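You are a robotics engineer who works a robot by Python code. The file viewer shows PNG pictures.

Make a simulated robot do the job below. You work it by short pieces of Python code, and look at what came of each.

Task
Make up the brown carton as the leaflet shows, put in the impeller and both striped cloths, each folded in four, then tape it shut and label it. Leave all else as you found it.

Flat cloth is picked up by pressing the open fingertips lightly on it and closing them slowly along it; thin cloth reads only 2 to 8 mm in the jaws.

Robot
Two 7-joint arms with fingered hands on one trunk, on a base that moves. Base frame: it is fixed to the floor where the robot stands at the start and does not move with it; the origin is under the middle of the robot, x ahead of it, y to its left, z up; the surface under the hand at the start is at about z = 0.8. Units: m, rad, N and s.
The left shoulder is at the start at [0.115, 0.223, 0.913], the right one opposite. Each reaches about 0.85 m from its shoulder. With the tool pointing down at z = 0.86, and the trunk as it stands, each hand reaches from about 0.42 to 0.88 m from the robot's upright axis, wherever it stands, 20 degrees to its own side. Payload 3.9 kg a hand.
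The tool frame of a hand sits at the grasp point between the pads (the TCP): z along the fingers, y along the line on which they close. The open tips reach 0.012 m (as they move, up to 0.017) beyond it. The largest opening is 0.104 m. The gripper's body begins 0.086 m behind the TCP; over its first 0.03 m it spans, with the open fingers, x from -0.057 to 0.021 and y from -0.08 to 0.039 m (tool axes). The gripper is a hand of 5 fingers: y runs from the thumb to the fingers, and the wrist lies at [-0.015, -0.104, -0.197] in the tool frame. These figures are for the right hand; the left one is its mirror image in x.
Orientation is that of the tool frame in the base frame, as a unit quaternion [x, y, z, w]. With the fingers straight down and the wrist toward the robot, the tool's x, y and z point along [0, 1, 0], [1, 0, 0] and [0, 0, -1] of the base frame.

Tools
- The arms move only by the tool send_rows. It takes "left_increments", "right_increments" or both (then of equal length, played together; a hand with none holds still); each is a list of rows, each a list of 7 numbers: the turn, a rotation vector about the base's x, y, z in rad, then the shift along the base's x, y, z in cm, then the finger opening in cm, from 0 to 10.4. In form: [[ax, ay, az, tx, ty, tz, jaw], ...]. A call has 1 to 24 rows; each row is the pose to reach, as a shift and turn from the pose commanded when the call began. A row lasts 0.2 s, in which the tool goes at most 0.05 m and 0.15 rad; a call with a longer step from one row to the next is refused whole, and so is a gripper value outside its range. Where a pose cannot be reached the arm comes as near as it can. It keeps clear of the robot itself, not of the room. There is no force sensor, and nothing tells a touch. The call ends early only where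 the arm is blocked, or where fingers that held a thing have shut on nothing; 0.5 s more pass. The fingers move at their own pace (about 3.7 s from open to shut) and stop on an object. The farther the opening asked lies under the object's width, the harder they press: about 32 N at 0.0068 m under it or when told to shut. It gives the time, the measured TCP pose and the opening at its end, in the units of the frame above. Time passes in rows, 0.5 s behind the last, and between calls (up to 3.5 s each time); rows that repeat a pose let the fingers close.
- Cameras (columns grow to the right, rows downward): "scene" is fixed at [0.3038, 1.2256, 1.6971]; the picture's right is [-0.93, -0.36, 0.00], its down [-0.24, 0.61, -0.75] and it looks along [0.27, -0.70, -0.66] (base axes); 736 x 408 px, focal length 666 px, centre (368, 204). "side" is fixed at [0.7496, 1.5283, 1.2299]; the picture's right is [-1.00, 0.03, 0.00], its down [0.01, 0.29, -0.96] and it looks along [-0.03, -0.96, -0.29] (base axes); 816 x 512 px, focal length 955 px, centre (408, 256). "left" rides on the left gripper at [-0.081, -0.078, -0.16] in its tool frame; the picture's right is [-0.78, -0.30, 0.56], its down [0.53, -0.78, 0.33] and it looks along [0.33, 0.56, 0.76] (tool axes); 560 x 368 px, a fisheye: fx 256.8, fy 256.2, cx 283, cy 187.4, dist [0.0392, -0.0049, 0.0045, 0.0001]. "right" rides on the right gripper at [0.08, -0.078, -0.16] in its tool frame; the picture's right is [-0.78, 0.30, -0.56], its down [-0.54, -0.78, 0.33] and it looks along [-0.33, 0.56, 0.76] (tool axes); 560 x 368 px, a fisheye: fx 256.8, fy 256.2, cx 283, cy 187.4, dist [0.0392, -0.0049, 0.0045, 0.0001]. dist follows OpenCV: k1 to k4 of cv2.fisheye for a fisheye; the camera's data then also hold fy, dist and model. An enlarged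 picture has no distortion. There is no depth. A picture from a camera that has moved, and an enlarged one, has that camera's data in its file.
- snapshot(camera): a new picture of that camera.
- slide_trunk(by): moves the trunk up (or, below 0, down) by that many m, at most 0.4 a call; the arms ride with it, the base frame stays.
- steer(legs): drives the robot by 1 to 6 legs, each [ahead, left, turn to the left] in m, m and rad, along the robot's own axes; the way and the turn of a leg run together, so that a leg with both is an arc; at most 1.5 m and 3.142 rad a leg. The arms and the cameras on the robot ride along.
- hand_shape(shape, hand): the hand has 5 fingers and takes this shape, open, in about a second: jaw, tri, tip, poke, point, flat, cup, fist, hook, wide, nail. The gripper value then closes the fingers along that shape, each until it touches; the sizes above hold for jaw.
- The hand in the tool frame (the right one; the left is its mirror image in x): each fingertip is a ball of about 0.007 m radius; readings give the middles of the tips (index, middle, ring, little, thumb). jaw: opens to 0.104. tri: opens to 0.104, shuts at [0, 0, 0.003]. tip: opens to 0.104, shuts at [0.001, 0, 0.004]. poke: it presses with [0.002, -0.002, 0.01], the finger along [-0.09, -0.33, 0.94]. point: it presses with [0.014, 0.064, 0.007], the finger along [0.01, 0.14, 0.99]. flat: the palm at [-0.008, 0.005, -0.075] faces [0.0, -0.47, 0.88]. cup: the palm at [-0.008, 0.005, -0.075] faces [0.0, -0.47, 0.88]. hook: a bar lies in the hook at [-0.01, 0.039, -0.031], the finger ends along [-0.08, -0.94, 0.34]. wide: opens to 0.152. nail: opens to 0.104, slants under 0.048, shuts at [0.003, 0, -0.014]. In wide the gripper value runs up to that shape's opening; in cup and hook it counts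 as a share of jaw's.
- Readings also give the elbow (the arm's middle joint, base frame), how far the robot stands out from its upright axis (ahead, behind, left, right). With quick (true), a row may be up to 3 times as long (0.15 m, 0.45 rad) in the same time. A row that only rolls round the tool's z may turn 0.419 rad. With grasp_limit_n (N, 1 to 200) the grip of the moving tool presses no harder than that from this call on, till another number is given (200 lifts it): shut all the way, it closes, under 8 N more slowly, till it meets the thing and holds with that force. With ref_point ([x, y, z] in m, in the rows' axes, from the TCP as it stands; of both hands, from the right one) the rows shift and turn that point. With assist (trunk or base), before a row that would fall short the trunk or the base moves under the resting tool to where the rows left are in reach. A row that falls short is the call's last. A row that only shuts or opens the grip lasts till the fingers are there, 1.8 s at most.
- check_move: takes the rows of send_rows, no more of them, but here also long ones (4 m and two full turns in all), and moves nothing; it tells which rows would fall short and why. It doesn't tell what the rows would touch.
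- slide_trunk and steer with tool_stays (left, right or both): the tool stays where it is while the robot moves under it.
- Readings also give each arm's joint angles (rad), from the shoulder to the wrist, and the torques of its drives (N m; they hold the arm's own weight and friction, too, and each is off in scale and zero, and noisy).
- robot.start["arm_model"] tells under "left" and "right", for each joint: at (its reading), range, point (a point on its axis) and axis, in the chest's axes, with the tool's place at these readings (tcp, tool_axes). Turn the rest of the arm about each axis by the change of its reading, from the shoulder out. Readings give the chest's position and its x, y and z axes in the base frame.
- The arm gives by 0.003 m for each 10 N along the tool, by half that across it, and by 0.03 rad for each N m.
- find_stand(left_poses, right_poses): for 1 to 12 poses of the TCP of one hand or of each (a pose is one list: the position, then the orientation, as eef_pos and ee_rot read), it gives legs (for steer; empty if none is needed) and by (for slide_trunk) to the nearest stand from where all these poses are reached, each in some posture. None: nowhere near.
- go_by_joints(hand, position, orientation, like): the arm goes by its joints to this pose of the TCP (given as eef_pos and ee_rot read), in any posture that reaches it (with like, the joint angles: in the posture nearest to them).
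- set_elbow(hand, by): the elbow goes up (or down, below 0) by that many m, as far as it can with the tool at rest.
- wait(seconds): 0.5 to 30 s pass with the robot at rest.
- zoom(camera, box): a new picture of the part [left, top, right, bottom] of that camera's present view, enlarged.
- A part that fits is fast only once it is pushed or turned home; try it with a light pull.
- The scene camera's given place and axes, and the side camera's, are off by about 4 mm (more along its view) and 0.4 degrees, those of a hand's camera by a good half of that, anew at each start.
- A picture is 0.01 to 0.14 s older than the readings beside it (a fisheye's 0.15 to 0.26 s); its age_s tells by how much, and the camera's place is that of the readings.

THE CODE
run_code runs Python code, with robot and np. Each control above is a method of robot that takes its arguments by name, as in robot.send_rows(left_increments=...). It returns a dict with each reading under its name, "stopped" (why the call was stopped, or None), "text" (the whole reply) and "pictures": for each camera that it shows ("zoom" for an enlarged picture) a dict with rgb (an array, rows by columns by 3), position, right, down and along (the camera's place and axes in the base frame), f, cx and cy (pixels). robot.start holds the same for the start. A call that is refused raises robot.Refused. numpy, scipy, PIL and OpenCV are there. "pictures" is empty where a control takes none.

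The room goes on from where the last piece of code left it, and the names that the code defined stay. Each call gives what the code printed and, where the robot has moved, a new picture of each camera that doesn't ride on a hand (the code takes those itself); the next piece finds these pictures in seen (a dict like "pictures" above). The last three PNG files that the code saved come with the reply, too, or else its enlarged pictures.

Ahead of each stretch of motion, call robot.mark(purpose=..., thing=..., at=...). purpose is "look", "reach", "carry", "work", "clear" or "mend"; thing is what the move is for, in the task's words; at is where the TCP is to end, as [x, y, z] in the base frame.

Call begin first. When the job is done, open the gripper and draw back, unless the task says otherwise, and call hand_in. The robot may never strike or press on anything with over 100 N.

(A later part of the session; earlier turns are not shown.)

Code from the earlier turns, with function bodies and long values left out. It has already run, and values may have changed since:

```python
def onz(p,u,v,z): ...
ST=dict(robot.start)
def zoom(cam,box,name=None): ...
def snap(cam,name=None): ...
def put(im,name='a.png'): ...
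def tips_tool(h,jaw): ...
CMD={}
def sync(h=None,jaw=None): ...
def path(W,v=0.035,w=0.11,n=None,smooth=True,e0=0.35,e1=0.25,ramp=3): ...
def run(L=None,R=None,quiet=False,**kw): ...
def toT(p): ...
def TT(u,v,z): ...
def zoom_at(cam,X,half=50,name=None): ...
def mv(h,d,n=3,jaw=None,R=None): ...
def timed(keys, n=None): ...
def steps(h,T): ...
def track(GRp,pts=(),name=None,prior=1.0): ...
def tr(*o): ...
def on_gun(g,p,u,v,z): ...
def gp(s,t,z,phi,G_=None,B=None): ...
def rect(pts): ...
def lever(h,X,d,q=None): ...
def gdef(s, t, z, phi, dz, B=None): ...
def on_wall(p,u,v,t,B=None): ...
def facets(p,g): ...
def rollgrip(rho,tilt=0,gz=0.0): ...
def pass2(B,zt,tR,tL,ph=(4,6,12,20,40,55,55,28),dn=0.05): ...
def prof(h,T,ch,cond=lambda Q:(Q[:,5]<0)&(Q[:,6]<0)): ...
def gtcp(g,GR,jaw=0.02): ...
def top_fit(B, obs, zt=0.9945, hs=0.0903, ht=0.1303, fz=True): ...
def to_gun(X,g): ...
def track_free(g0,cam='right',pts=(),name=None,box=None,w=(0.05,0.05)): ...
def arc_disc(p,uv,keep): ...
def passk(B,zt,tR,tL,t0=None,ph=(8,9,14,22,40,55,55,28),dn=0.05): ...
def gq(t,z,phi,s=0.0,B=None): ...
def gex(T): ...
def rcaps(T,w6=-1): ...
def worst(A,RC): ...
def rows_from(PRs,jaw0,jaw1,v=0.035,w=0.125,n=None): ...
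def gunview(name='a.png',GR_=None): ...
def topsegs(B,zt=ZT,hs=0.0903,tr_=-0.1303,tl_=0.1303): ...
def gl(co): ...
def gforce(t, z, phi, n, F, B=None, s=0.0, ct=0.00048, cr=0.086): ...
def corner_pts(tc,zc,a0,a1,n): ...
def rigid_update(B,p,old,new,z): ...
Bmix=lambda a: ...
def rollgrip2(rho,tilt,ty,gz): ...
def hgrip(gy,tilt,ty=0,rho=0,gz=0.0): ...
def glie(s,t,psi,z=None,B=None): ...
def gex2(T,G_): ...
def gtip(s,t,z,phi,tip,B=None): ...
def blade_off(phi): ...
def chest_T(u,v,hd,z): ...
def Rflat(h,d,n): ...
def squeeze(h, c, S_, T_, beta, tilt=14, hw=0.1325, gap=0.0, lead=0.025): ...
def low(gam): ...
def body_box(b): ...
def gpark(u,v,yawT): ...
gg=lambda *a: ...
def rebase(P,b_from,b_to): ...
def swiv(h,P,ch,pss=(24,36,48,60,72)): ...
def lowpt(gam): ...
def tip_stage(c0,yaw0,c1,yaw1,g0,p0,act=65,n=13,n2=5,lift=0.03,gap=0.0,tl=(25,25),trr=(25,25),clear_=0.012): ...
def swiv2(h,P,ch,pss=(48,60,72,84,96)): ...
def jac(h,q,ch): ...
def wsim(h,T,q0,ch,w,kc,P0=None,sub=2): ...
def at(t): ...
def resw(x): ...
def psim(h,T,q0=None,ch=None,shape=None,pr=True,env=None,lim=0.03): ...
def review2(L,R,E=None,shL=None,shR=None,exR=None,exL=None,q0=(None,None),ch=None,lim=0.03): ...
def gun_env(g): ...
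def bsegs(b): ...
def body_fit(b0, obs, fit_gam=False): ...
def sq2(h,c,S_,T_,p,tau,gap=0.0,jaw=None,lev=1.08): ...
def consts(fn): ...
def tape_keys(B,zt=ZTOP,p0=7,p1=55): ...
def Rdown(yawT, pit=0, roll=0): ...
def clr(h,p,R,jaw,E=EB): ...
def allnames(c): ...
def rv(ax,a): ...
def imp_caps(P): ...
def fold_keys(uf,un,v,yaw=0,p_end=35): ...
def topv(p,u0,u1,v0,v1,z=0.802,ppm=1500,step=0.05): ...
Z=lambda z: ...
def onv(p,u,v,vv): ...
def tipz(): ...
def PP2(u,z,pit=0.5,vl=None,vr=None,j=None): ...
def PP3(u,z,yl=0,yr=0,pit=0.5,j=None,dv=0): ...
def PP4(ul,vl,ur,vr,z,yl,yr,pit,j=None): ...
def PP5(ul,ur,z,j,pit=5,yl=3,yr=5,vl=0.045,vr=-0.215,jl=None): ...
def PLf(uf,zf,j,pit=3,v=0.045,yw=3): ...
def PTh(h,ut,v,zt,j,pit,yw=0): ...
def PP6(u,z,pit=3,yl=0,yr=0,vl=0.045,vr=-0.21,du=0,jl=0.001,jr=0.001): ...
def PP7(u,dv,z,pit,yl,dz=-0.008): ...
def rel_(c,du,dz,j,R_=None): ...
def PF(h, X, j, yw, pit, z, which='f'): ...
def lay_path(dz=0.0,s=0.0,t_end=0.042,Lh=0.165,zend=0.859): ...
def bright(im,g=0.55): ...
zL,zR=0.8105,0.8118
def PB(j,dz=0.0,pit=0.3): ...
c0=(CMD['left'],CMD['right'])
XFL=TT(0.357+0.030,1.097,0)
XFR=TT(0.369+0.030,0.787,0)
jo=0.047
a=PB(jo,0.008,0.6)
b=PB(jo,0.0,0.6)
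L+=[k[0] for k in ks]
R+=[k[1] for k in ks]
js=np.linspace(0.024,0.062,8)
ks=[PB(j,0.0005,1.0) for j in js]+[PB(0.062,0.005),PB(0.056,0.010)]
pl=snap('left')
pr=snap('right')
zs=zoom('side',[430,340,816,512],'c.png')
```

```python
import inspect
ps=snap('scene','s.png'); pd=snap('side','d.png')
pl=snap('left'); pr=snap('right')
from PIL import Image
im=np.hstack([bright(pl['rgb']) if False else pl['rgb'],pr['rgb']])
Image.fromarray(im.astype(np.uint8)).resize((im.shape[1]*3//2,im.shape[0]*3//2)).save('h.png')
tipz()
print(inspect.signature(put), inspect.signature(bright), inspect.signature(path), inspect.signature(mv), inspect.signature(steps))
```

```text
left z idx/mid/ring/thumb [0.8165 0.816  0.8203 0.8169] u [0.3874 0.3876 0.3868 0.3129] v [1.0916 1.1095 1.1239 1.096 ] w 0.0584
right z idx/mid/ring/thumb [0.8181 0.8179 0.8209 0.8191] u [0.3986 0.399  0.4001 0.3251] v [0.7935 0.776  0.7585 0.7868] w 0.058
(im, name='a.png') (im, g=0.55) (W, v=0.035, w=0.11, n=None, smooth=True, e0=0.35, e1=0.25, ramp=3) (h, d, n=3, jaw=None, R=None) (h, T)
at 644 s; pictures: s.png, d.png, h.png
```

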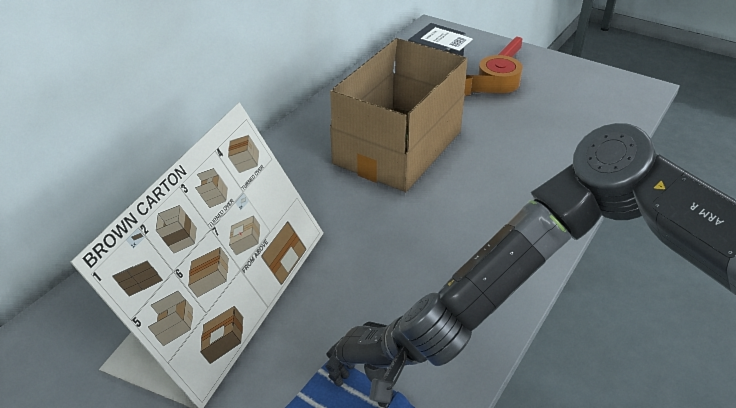

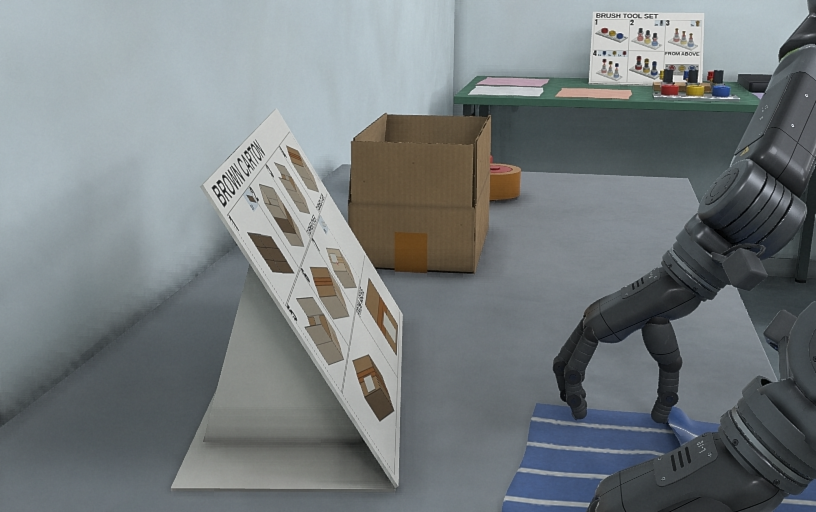

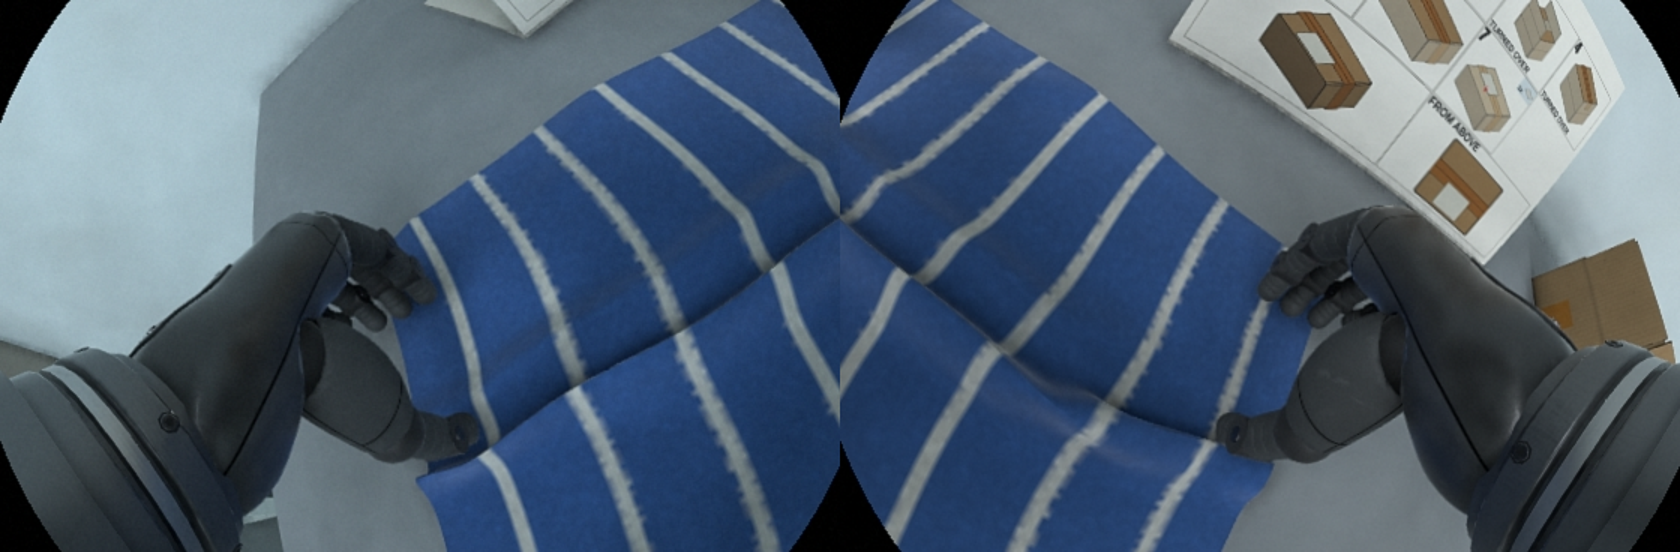

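```python
a=topv(pl,0.2,0.52,0.72,1.18,0.802,1500,0.02); b=topv(pr,0.2,0.52,0.72,1.18,0.802,1500,0.02)
put(np.hstack([a,b]),'a.png')
print(toT(XFL),toT(XFR),zL,zR)
for j in (0.056,0.04,0.03,0.027,0.02,0.013,0.001): print(j,np.round(tips_tool('right',j),4).tolist())
```

```text
[0.387 1.097 0.   ] [0.399 0.787 0.   ] 0.8105 0.8118
0.056 [[0.006, 0.0345, 0.0035], [-0.011, 0.035, 0.004], [-0.0275, 0.036, 0.0], [-0.0425, 0.0353, -0.0158], [0.0, -0.0355, 0.0025]]
0.04 [[0.006, 0.0266, 0.0036], [-0.011, 0.027, 0.004], [-0.0274, 0.028, 0.0], [-0.0424, 0.0281, -0.0147], [0.0, -0.0276, 0.0026]]
0.03 [[0.006, 0.0217, 0.0037], [-0.011, 0.022, 0.004], [-0.0273, 0.023, 0.0], [-0.0423, 0.0236, -0.014], [0.0, -0.0227, 0.0027]]
0.027 [[0.006, 0.0202, 0.0037], [-0.011, 0.0205, 0.004], [-0.0273, 0.0215, 0.0], [-0.0423, 0.0222, -0.0138], [0.0, -0.0212, 0.0027]]
0.02 [[0.006, 0.0168, 0.0038], [-0.011, 0.017, 0.004], [-0.0272, 0.018, 0.0], [-0.0422, 0.019, -0.0133], [0.0, -0.0178, 0.0028]]
0.013 [[0.006, 0.0134, 0.0039], [-0.011, 0.0135, 0.004], [-0.0271, 0.0145, 0.0], [-0.0421, 0.0159, -0.0129], [0.0, -0.0144, 0.0029]]
0.001 [[0.006, 0.0075, 0.004], [-0.011, 0.0075, 0.004], [-0.027, 0.0085, 0.0], [-0.042, 0.0105, -0.0121], [0.0, -0.0085, 0.003]]
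at 644 s; pictures: a.png
```

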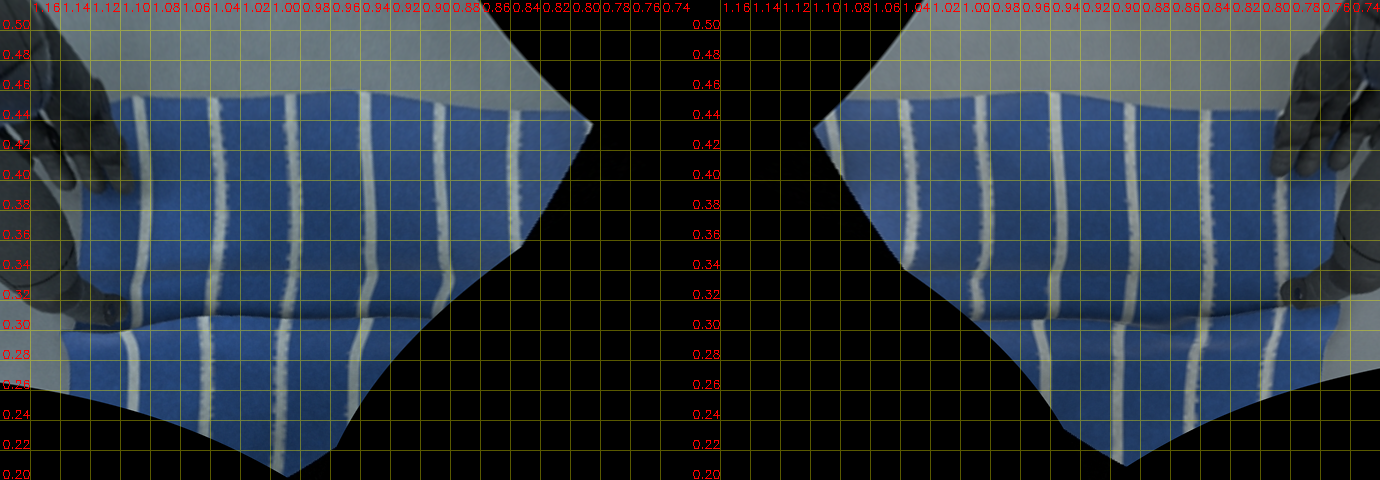

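```python
def PQ(uL,uR,j,dz=0.0,pit=-2.0,vL=1.093,vR=0.789,yw=0):
    # fingers' line at uL/uR; dz over the pressing height of the FINGERS
    o=[]
    for h,u,v,z0 in (('left',uL,vL,zL),('right',uR,vR,zR)):
        R_=Rdown(yw,pit); t=tips_tool(h,j); y=(t[0][1]+t[1][1])/2
        o.append(PF(h,TT(u,v,0),j,yw,pit,z0+dz-y*np.sin(np.radians(pit-0.3))))
    return o
robot.mark(purpose='mend',thing='blue striped cloth',at=TT(0.41,0.94,0.812).tolist())
A=PQ(0.387,0.399,0.056,0.0005,-2,1.097,0.787,1); B=PQ(0.445,0.466,0.056,0.0005,-2,1.099,0.785,1); C=PQ(0.445,0.466,0.05,0.014,0,1.099,0.785,1)
Lr=timed([(0,CMD['left']),(2,A[0]),(3,A[0]),(10,B[0]),(11,B[0]),(13,C[0])]); Rr=timed([(0,CMD['right']),(2,A[1]),(3,A[1]),(10,B[1]),(11,B[1]),(13,C[1])])
run(Lr,Rr); tipz()
pl=snap('left'); pr=snap('right')
a=topv(pl,0.2,0.56,0.72,1.18,0.802,1500,0.02); b=topv(pr,0.2,0.56,0.72,1.18,0.802,1500,0.02)
put(np.hstack([a,b]),'a.png')
```

```text
left p [0.6375 0.9852 0.8241] err mm [-0.3  0.  -0.6] deg [0.2 0.1 0.1] w 0.05 q [0.716, 0.387, -0.651, 1.452, 0.34, -1.269, 0.581]
right p [0.5915 0.6739 0.8258] err mm [ 0.1 -0.  -0.2] deg [ 0.   0.2 -0.1] w 0.0504 q [1.578, 0.424, -2.107, 1.332, 0.944, -0.738, 1.36]
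left z idx/mid/ring/thumb [0.8196 0.8197 0.8246 0.8213] u [0.4446 0.4443 0.4443 0.3802] v [1.0925 1.1102 1.1271 1.0983] w 0.05
right z idx/mid/ring/thumb [0.8207 0.8213 0.8239 0.8239] u [0.4666 0.4673 0.468  0.4017] v [0.7913 0.7747 0.757  0.7833] w 0.0504
at 647 s; pictures: scene, side, a.png
```

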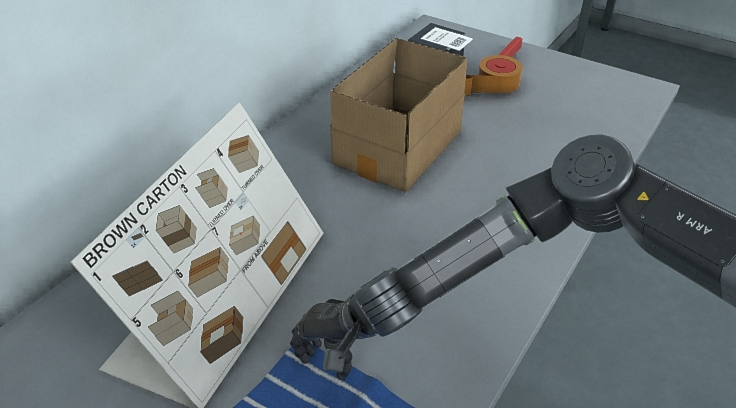

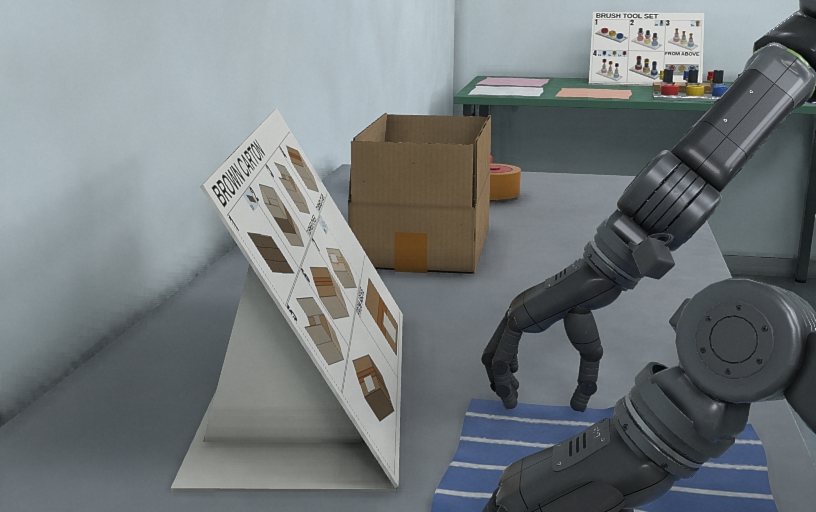

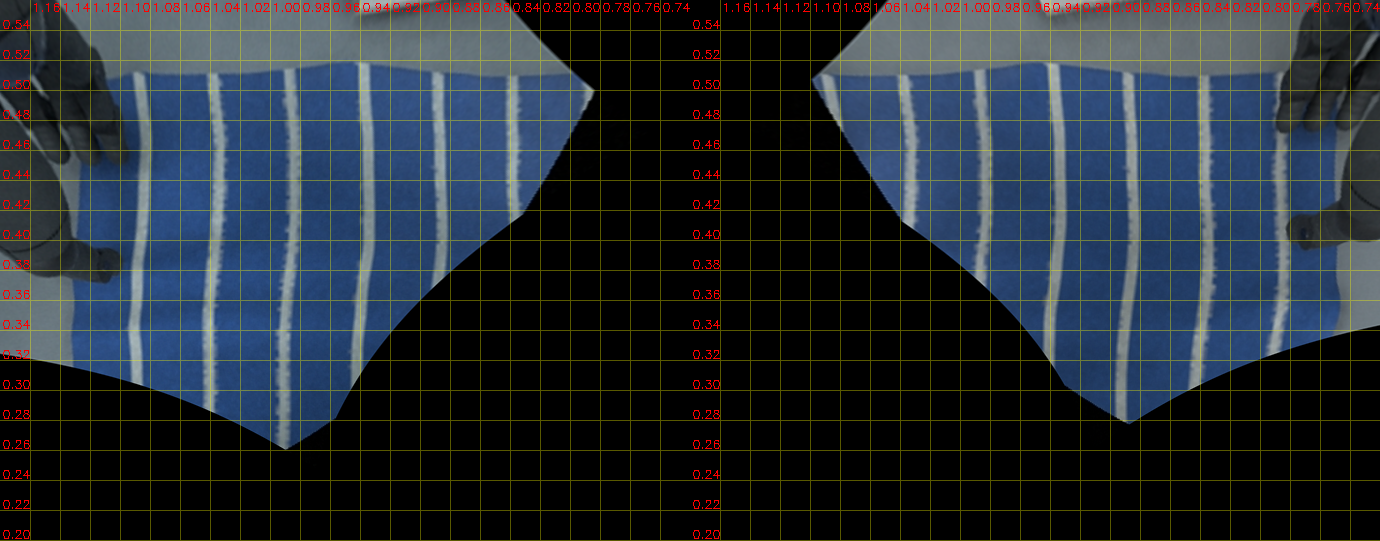

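```python
z1=zoom('side',[420,370,816,512],'z1.png')
z2=zoom('scene',[220,310,440,408],'z2.png')
pd=snap('side')
for (x,y) in [(472,400),(750,425),(765,462),(772,500)]:
    print((x,y),np.round(toT(onz(pd,x,y,0.802)),4))
im=np.hstack([bright(pl['rgb'],0.7),bright(pr['rgb'],0.7)])
Image.fromarray(im.astype(np.uint8)).resize((im.shape[1]*3//2,im.shape[0]*3//2)).save('h.png')
```

```text
(472, 400) [0.509  0.7559 0.802 ]
(750, 425) [0.2365 0.7614 0.802 ]
(765, 462) [0.2342 0.8348 0.802 ]
(772, 500) [0.2391 0.9008 0.802 ]
at 647 s; pictures: z1.png, z2.png, h.png
```

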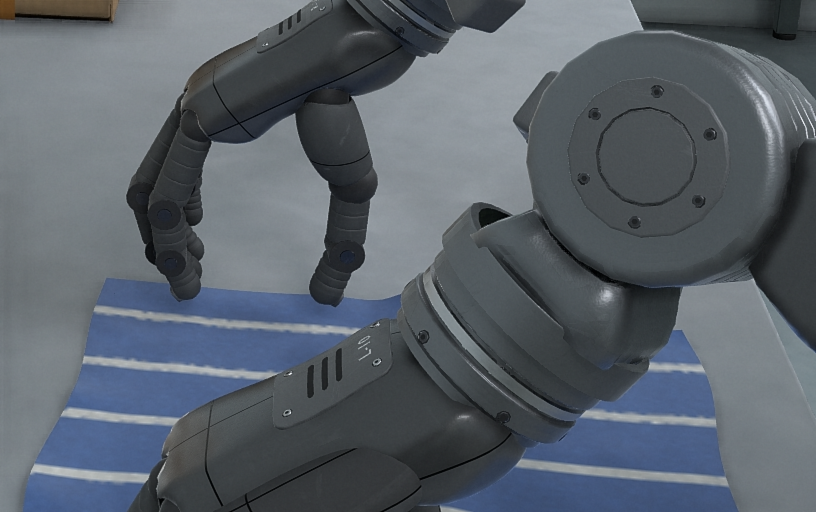

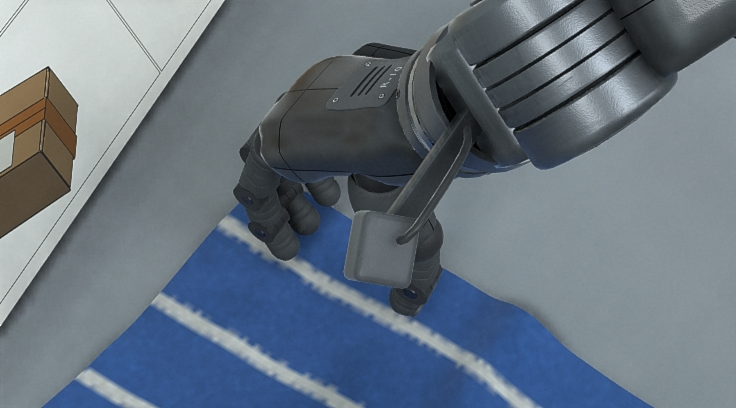

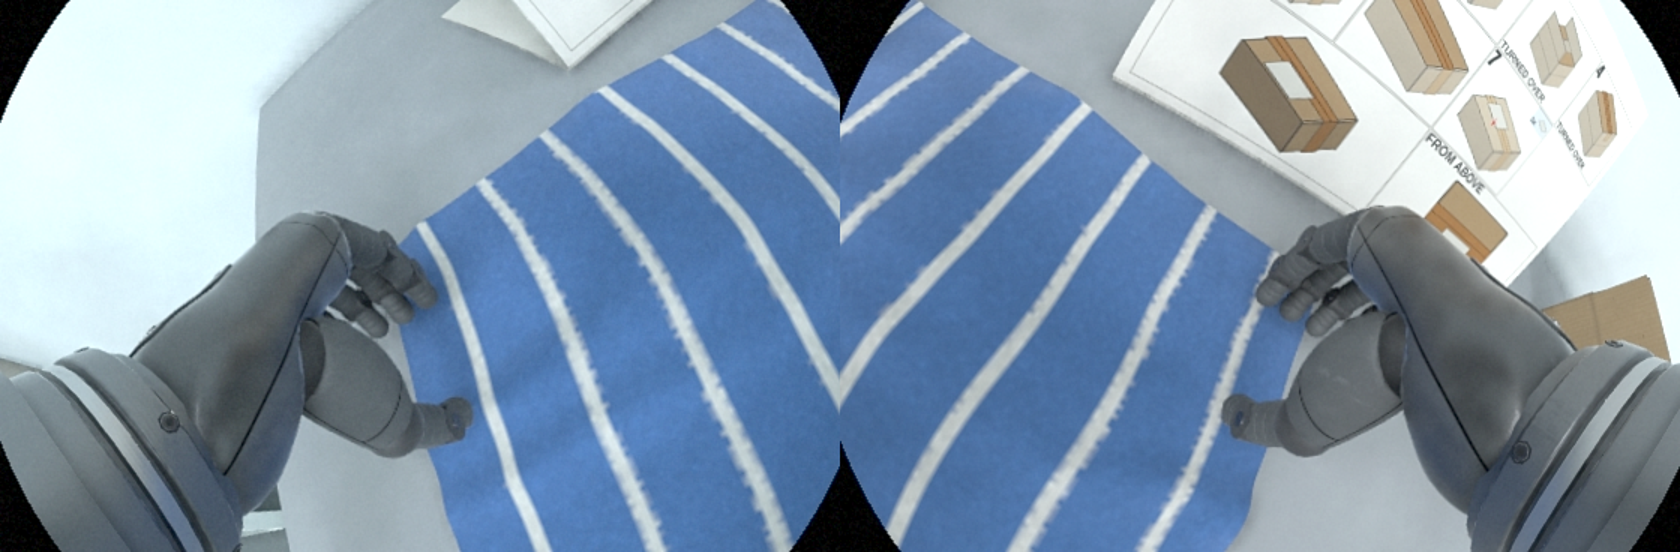

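```python
XFL=TT(0.3915,1.095,0); XFR=TT(0.3905,0.796,0)
robot.mark(purpose='reach',thing='blue striped cloth',at=TT(0.37,0.945,0.811).tolist())
A=PB(0.027,0.016); A2=PB(0.027,0.010); B=PB(0.027,0.0)
Lr=timed([(0,CMD['left']),(4,A[0]),(5,A2[0]),(7,B[0]),(8,B[0])]); Rr=timed([(0,CMD['right']),(4,A[1]),(5,A2[1]),(7,B[1]),(8,B[1])])
Lr=[(p,R,0.027) for p,R,j in Lr]; Rr=[(p,R,0.027) for p,R,j in Rr]
run(Lr,Rr); tipz()
robot.mark(purpose='work',thing='blue striped cloth',at=TT(0.377,0.945,0.811).tolist())
Lr=[];Rr=[]
for j in (0.0235,0.020,0.0165,0.013):
    a,b=PB(j); Lr+=[a]; Rr+=[b]
run(Lr,Rr); tipz()
pl=snap('left'); pr=snap('right')
im=np.hstack([bright(pl['rgb'],0.7),bright(pr['rgb'],0.7)])
Image.fromarray(im.astype(np.uint8)).resize((im.shape[1]*3//2,im.shape[0]*3//2)).save('h.png')
z2=zoom('scene',[220,310,440,408],'z2.png'); z1=zoom('side',[420,370,816,512],'z1.png')
```

```text
left p [0.5956 0.9904 0.8123] err mm [-0.2 -0.1  1.8] deg [-0.3  0.   0.1] w 0.028 q [0.607, 0.447, -0.663, 1.621, 0.309, -1.293, 0.66]
right p [0.5313 0.6989 0.8136] err mm [0.2 0.4 1.8] deg [-0.1 -0.1 -0.1] w 0.026 q [1.564, 0.497, -2.114, 1.602, 0.717, -0.869, 1.606]
left z idx/mid/ring/thumb [0.8078 0.8085 0.8123 0.8085] u [0.3909 0.392  0.3918 0.3498] v [1.0886 1.1055 1.1221 1.0939] w 0.028
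right z idx/mid/ring/thumb [0.8099 0.8095 0.8125 0.8107] u [0.3914 0.3914 0.3914 0.349 ] v [0.8019 0.7851 0.7691 0.7953] w 0.026
left p [0.6024 0.9893 0.8109] err mm [-0.2  0.2  0.4] deg [-0.3  0.   0.1] w 0.0168 q [0.621, 0.438, -0.663, 1.592, 0.312, -1.283, 0.649]
right p [0.5379 0.6972 0.8119] err mm [-0.   0.   0.1] deg [-0.1 -0.1 -0.1] w 0.0172 q [1.56, 0.489, -2.112, 1.574, 0.73, -0.857, 1.588]
left z idx/mid/ring/thumb [0.8086 0.8086 0.81   0.8114] u [0.3889 0.3905 0.3893 0.3729] v [1.0892 1.1063 1.1214 1.0933] w 0.0168
right z idx/mid/ring/thumb [0.8092 0.8089 0.8108 0.8129] u [0.3882 0.3908 0.3899 0.3729] v [0.8019 0.7855 0.7682 0.7975] w 0.0172
at 651 s; pictures: scene, side, h.png, z2.png, z1.png
```

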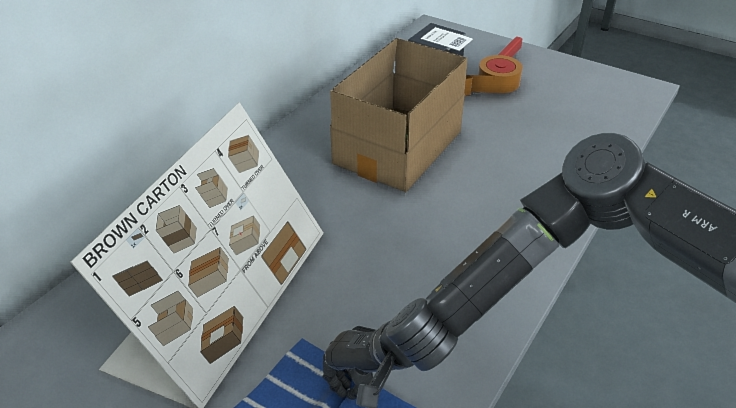

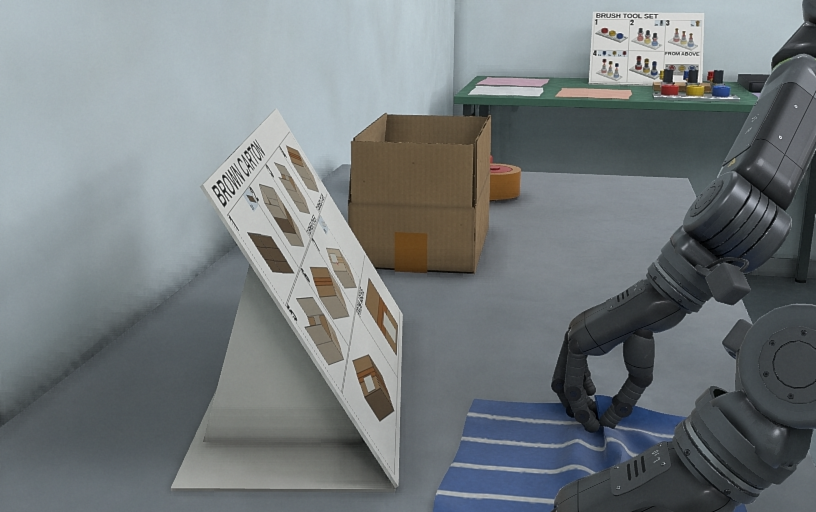

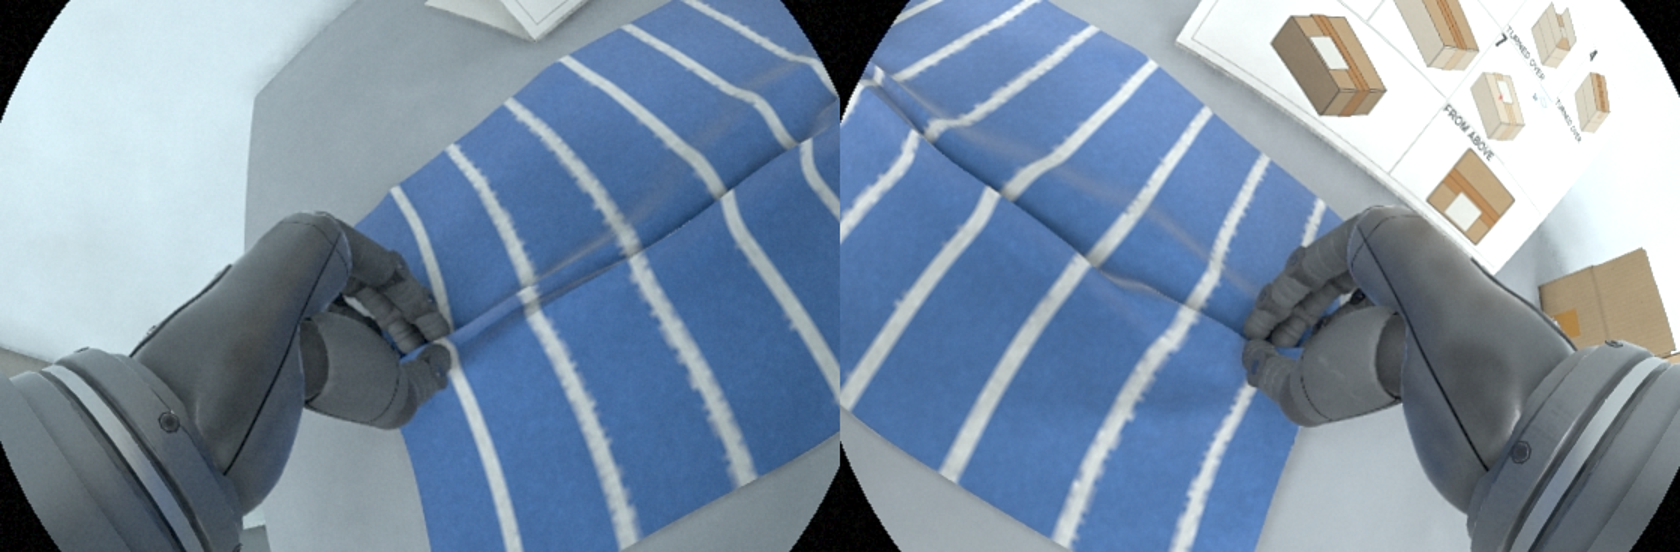

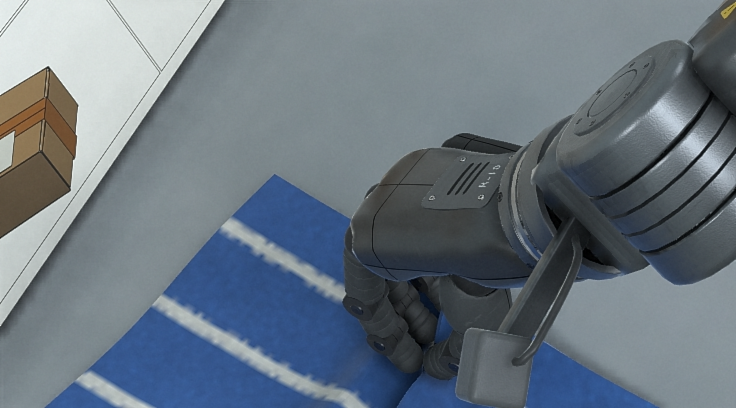

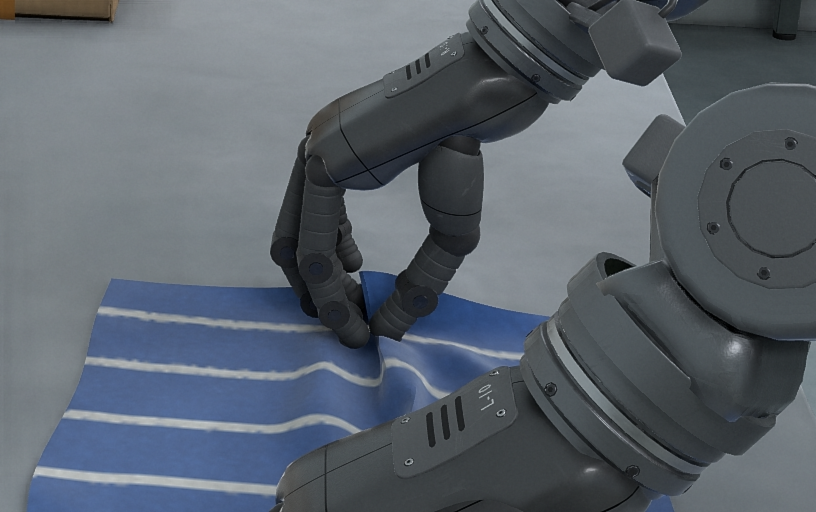

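```python
a=topv(pl,0.2,0.56,0.72,1.18,0.802,1500,0.02); b=topv(pr,0.2,0.56,0.72,1.18,0.802,1500,0.02)
put(np.hstack([a,b]),'a.png')
zl=zoom('left',[230,170,350,290],'zl.png'); zr=zoom('right',[210,170,330,290],'zr.png')
r=robot.wait(seconds=0.5) if False else None
tipz()
```

```text
left z idx/mid/ring/thumb [0.8086 0.8086 0.81   0.8114] u [0.3889 0.3905 0.3893 0.3729] v [1.0892 1.1063 1.1214 1.0933] w 0.0168
right z idx/mid/ring/thumb [0.8092 0.8089 0.8108 0.8129] u [0.3882 0.3908 0.3899 0.3729] v [0.8019 0.7855 0.7682 0.7975] w 0.0172
at 651 s; pictures: a.png, zl.png, zr.png
```

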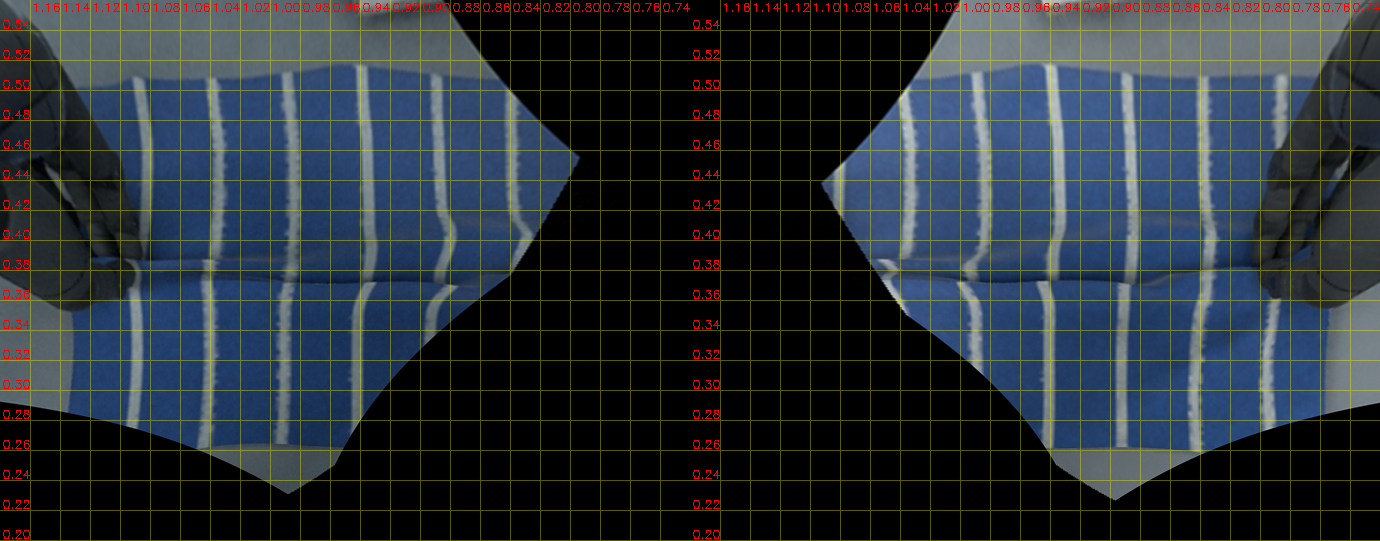

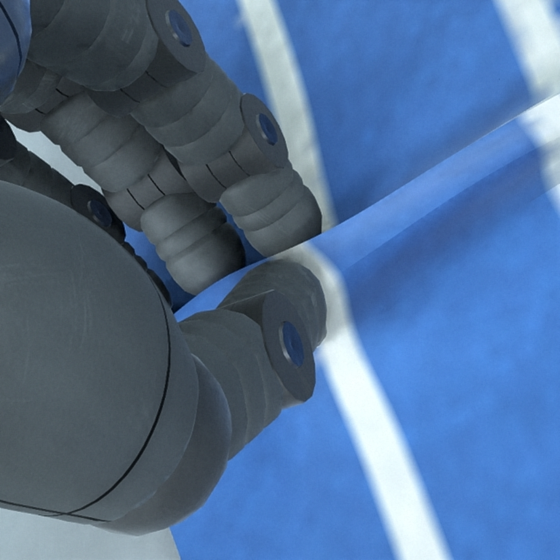

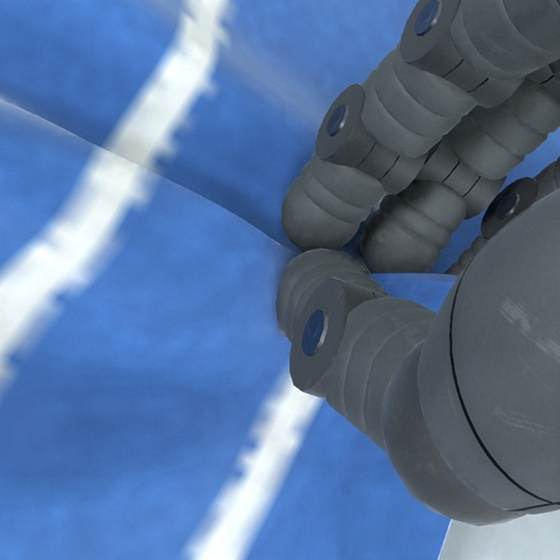

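```python
z1=zoom('side',[555,385,665,454]); put(bright(z1['rgb'],0.7),'z1.png')
z2=zoom('scene',[300,360,387,408]); put(bright(z2['rgb'],0.7),'z2.png')
print(np.round(toT(onv(zl,300,245,1.092)),4), np.round(toT(onv(zl,540,105,1.048)),4), np.round(toT(onv(zr,125,152,0.845)),4))
print({k:v for k,v in ST.items() if 'right' in k and k!='pictures'})
```

```text
[0.1461 1.1495 0.7995] [0.1739 1.1105 0.7623] [0.1726 0.9025 0.8411]
{'right_eef_pos': [0.5379, 0.6972, 0.8119], 'right_ee_rot': [0.774, 0.633, 0.002, 0.003], 'right_width': 0.0172, 'right_shape': 'jaw', 'right_fingertips': [[0.006, 0.0112, 0.0028], [-0.0105, 0.0136, 0.0031], [-0.0278, 0.0125, 0.0012], [-0.042, 0.0142, -0.0121], [0.0018, -0.0041, -0.001]], 'right_joint angles': [1.56, 0.489, -2.112, 1.574, 0.73, -0.857, 1.588], 'right_joint torques': [16.37, 0.41, 6.04, -1.03, -0.55, 0.03, 0.07], 'right_elbow': [0.255, 0.516, 1.171], "right joints allow a turn about the tool's z of": [2.094, -0.524]}
at 651 s; pictures: z1.png, z2.png
```

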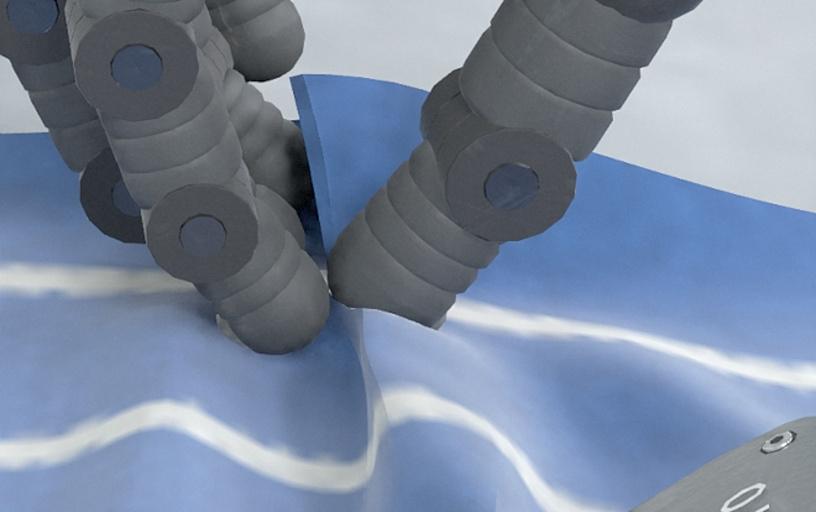

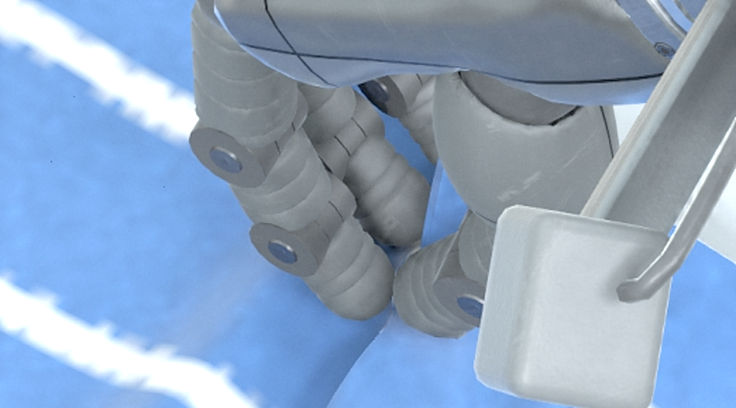

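```python
for nm,p_,x,y,v in [('edge crest',z1,295,76,0.755),('edge 420',z1,420,90,0.755),('edge 600',z1,600,155,0.755),('edge 816',z1,815,212,0.755),('edge 0',z1,1,133,0.755),('edge 280',z1,280,120,0.755),
  ('s7 crest',z1,328,262,0.797),('s7 behind',z1,450,313,0.80),('s7 650',z1,650,335,0.803),('s7 810',z1,810,378,0.805),('s7 0',z1,1,277,0.795),
  ('s6 0',z1,1,458,0.842),('s6 bump',z1,175,412,0.842),('s6 valley',z1,340,478,0.845),('s6 crest',z1,385,408,0.848),('s6 450',z1,450,415,0.85),('s6 560',z1,560,505,0.852),
  ('L s1 crest',zl,300,245,1.092),('L s1 2',zl,340,295,1.092),('L s1 3',zl,375,430,1.092),('L s2 crest',zl,540,105,1.044),('L s2 b',zl,548,150,1.044)]:
    print(nm,np.round(onv(p_,x,y,v),4))
```

```text
edge crest [0.3858 0.755  0.8177]
edge 420 [0.3692 0.755  0.8171]
edge 600 [0.345  0.755  0.8096]
edge 816 [0.3166 0.755  0.8038]
edge 0 [0.4246 0.755  0.8058]
edge 280 [0.3874 0.755  0.811 ]
s7 crest [0.3811 0.797  0.8111]
s7 behind [0.3654 0.8    0.8068]
s7 650 [0.3405 0.803  0.8075]
s7 810 [0.3205 0.805  0.8044]
s7 0 [0.4229 0.795  0.8041]
s6 0 [0.4209 0.842  0.8025]
s6 bump [0.3999 0.842  0.811 ]
s6 valley [0.3795 0.845  0.8055]
s6 crest [0.3748 0.848  0.8171]
s6 450 [0.3671 0.85   0.8179]
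s6 560 [0.3534 0.852  0.8081]
L s1 crest [0.3876 1.092  0.7995]
L s1 2 [0.3794 1.092  0.79  ]
L s1 3 [0.3529 1.092  0.7956]
L s2 crest [0.394  1.044  0.7869]
L s2 b [0.3792 1.044  0.8008]
at 651 s; pictures: none, as the robot has not moved
```

```python
robot.mark(purpose='mend',thing='blue striped cloth',at=TT(0.376,0.945,0.822).tolist())
A=PB(0.018,0.006)
XFL=TT(0.396,1.094,0); XFR=TT(0.3975,0.797,0)
B=PB(0.027,0.014)
run([A[0],B[0],B[0]],[A[1],B[1],B[1]]); tipz()
pl=snap('left'); pr=snap('right')
im=np.hstack([bright(pl['rgb'],0.7),bright(pr['rgb'],0.7)])
Image.fromarray(im.astype(np.uint8)).resize((im.shape[1]*3//2,im.shape[0]*3//2)).save('h.png')
z1=zoom('side',[555,385,665,454]); put(bright(z1['rgb'],0.7),'z1.png')
a=topv(pl,0.2,0.56,0.72,1.18,0.802,1500,0.02); b=topv(pr,0.2,0.56,0.72,1.18,0.802,1500,0.02)
put(np.hstack([a,b]),'a.png')
```

```text
left p [0.5996 0.9889 0.8243] err mm [-0.4  0.4 -0.2] deg [-0.3  0.2  0.1] w 0.028 q [0.63, 0.443, -0.658, 1.623, 0.321, -1.321, 0.651]
right p [0.5386 0.6978 0.8253] err mm [ 0.4 -0.2 -0.5] deg [-0.1 -0.  -0.1] w 0.026 q [1.595, 0.489, -2.124, 1.593, 0.759, -0.86, 1.585]
left z idx/mid/ring/thumb [0.8207 0.8208 0.8245 0.8202] u [0.3965 0.3961 0.3952 0.3541] v [1.0885 1.1053 1.1215 1.0928] w 0.028
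right z idx/mid/ring/thumb [0.8216 0.8212 0.8253 0.8223] u [0.3976 0.3979 0.399  0.3565] v [0.8026 0.7857 0.7692 0.7962] w 0.026
at 652 s; pictures: scene, side, h.png, z1.png, a.png
```

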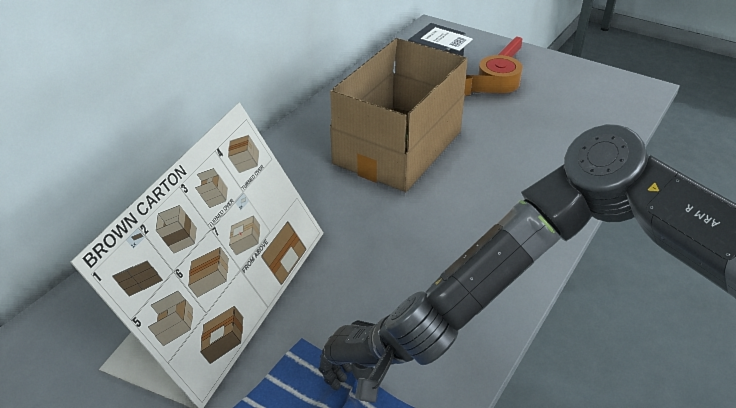

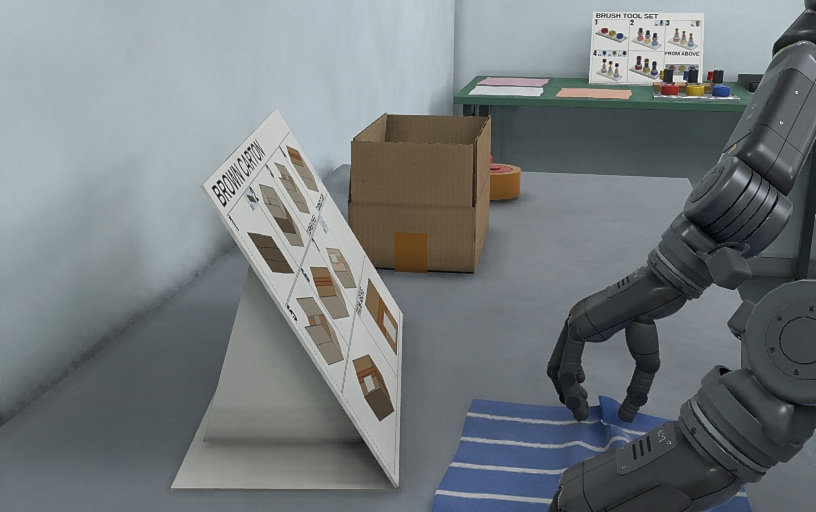

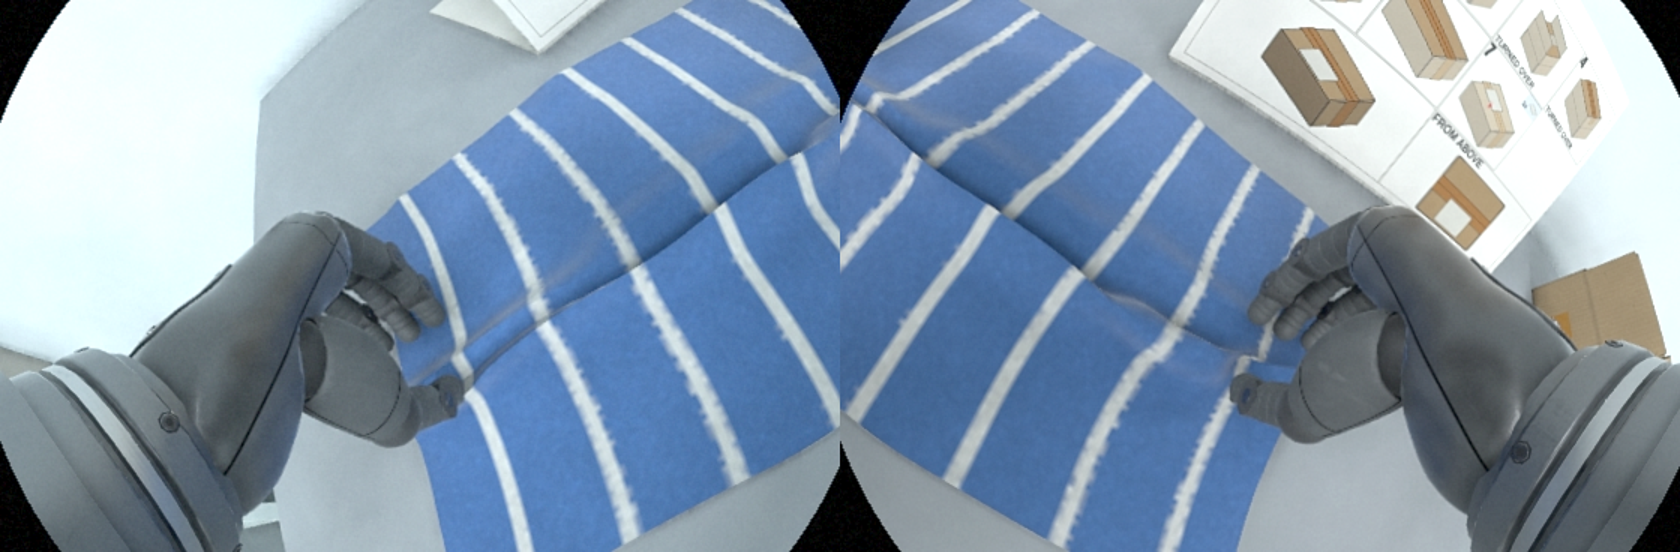

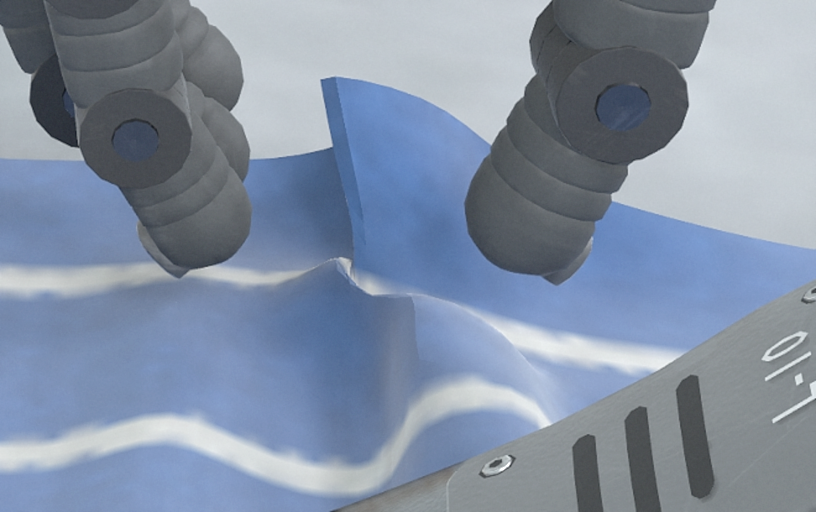

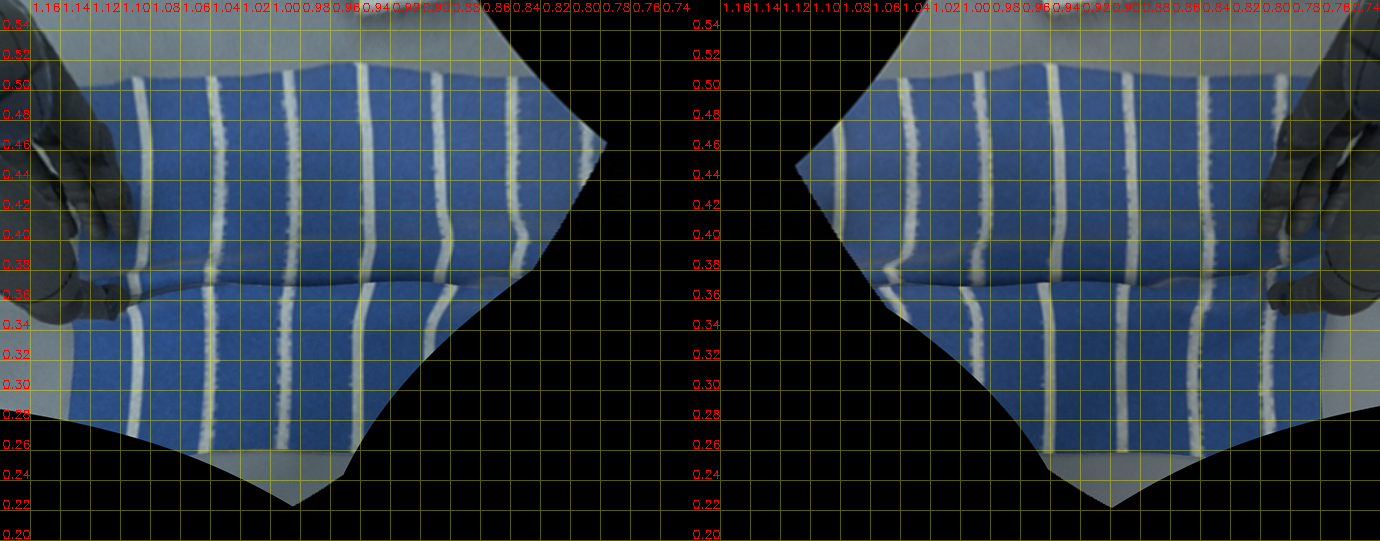

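```python
zl=zoom('left',[250,170,410,330]); zr=zoom('right',[150,170,310,330]); zr2=zoom('right',[0,40,90,130])
put(np.hstack([bright(zl['rgb'],0.7),bright(zr['rgb'],0.7),bright(zr2['rgb'],0.7)]),'a.png')
```

```text
at 652 s; pictures: a.png
```

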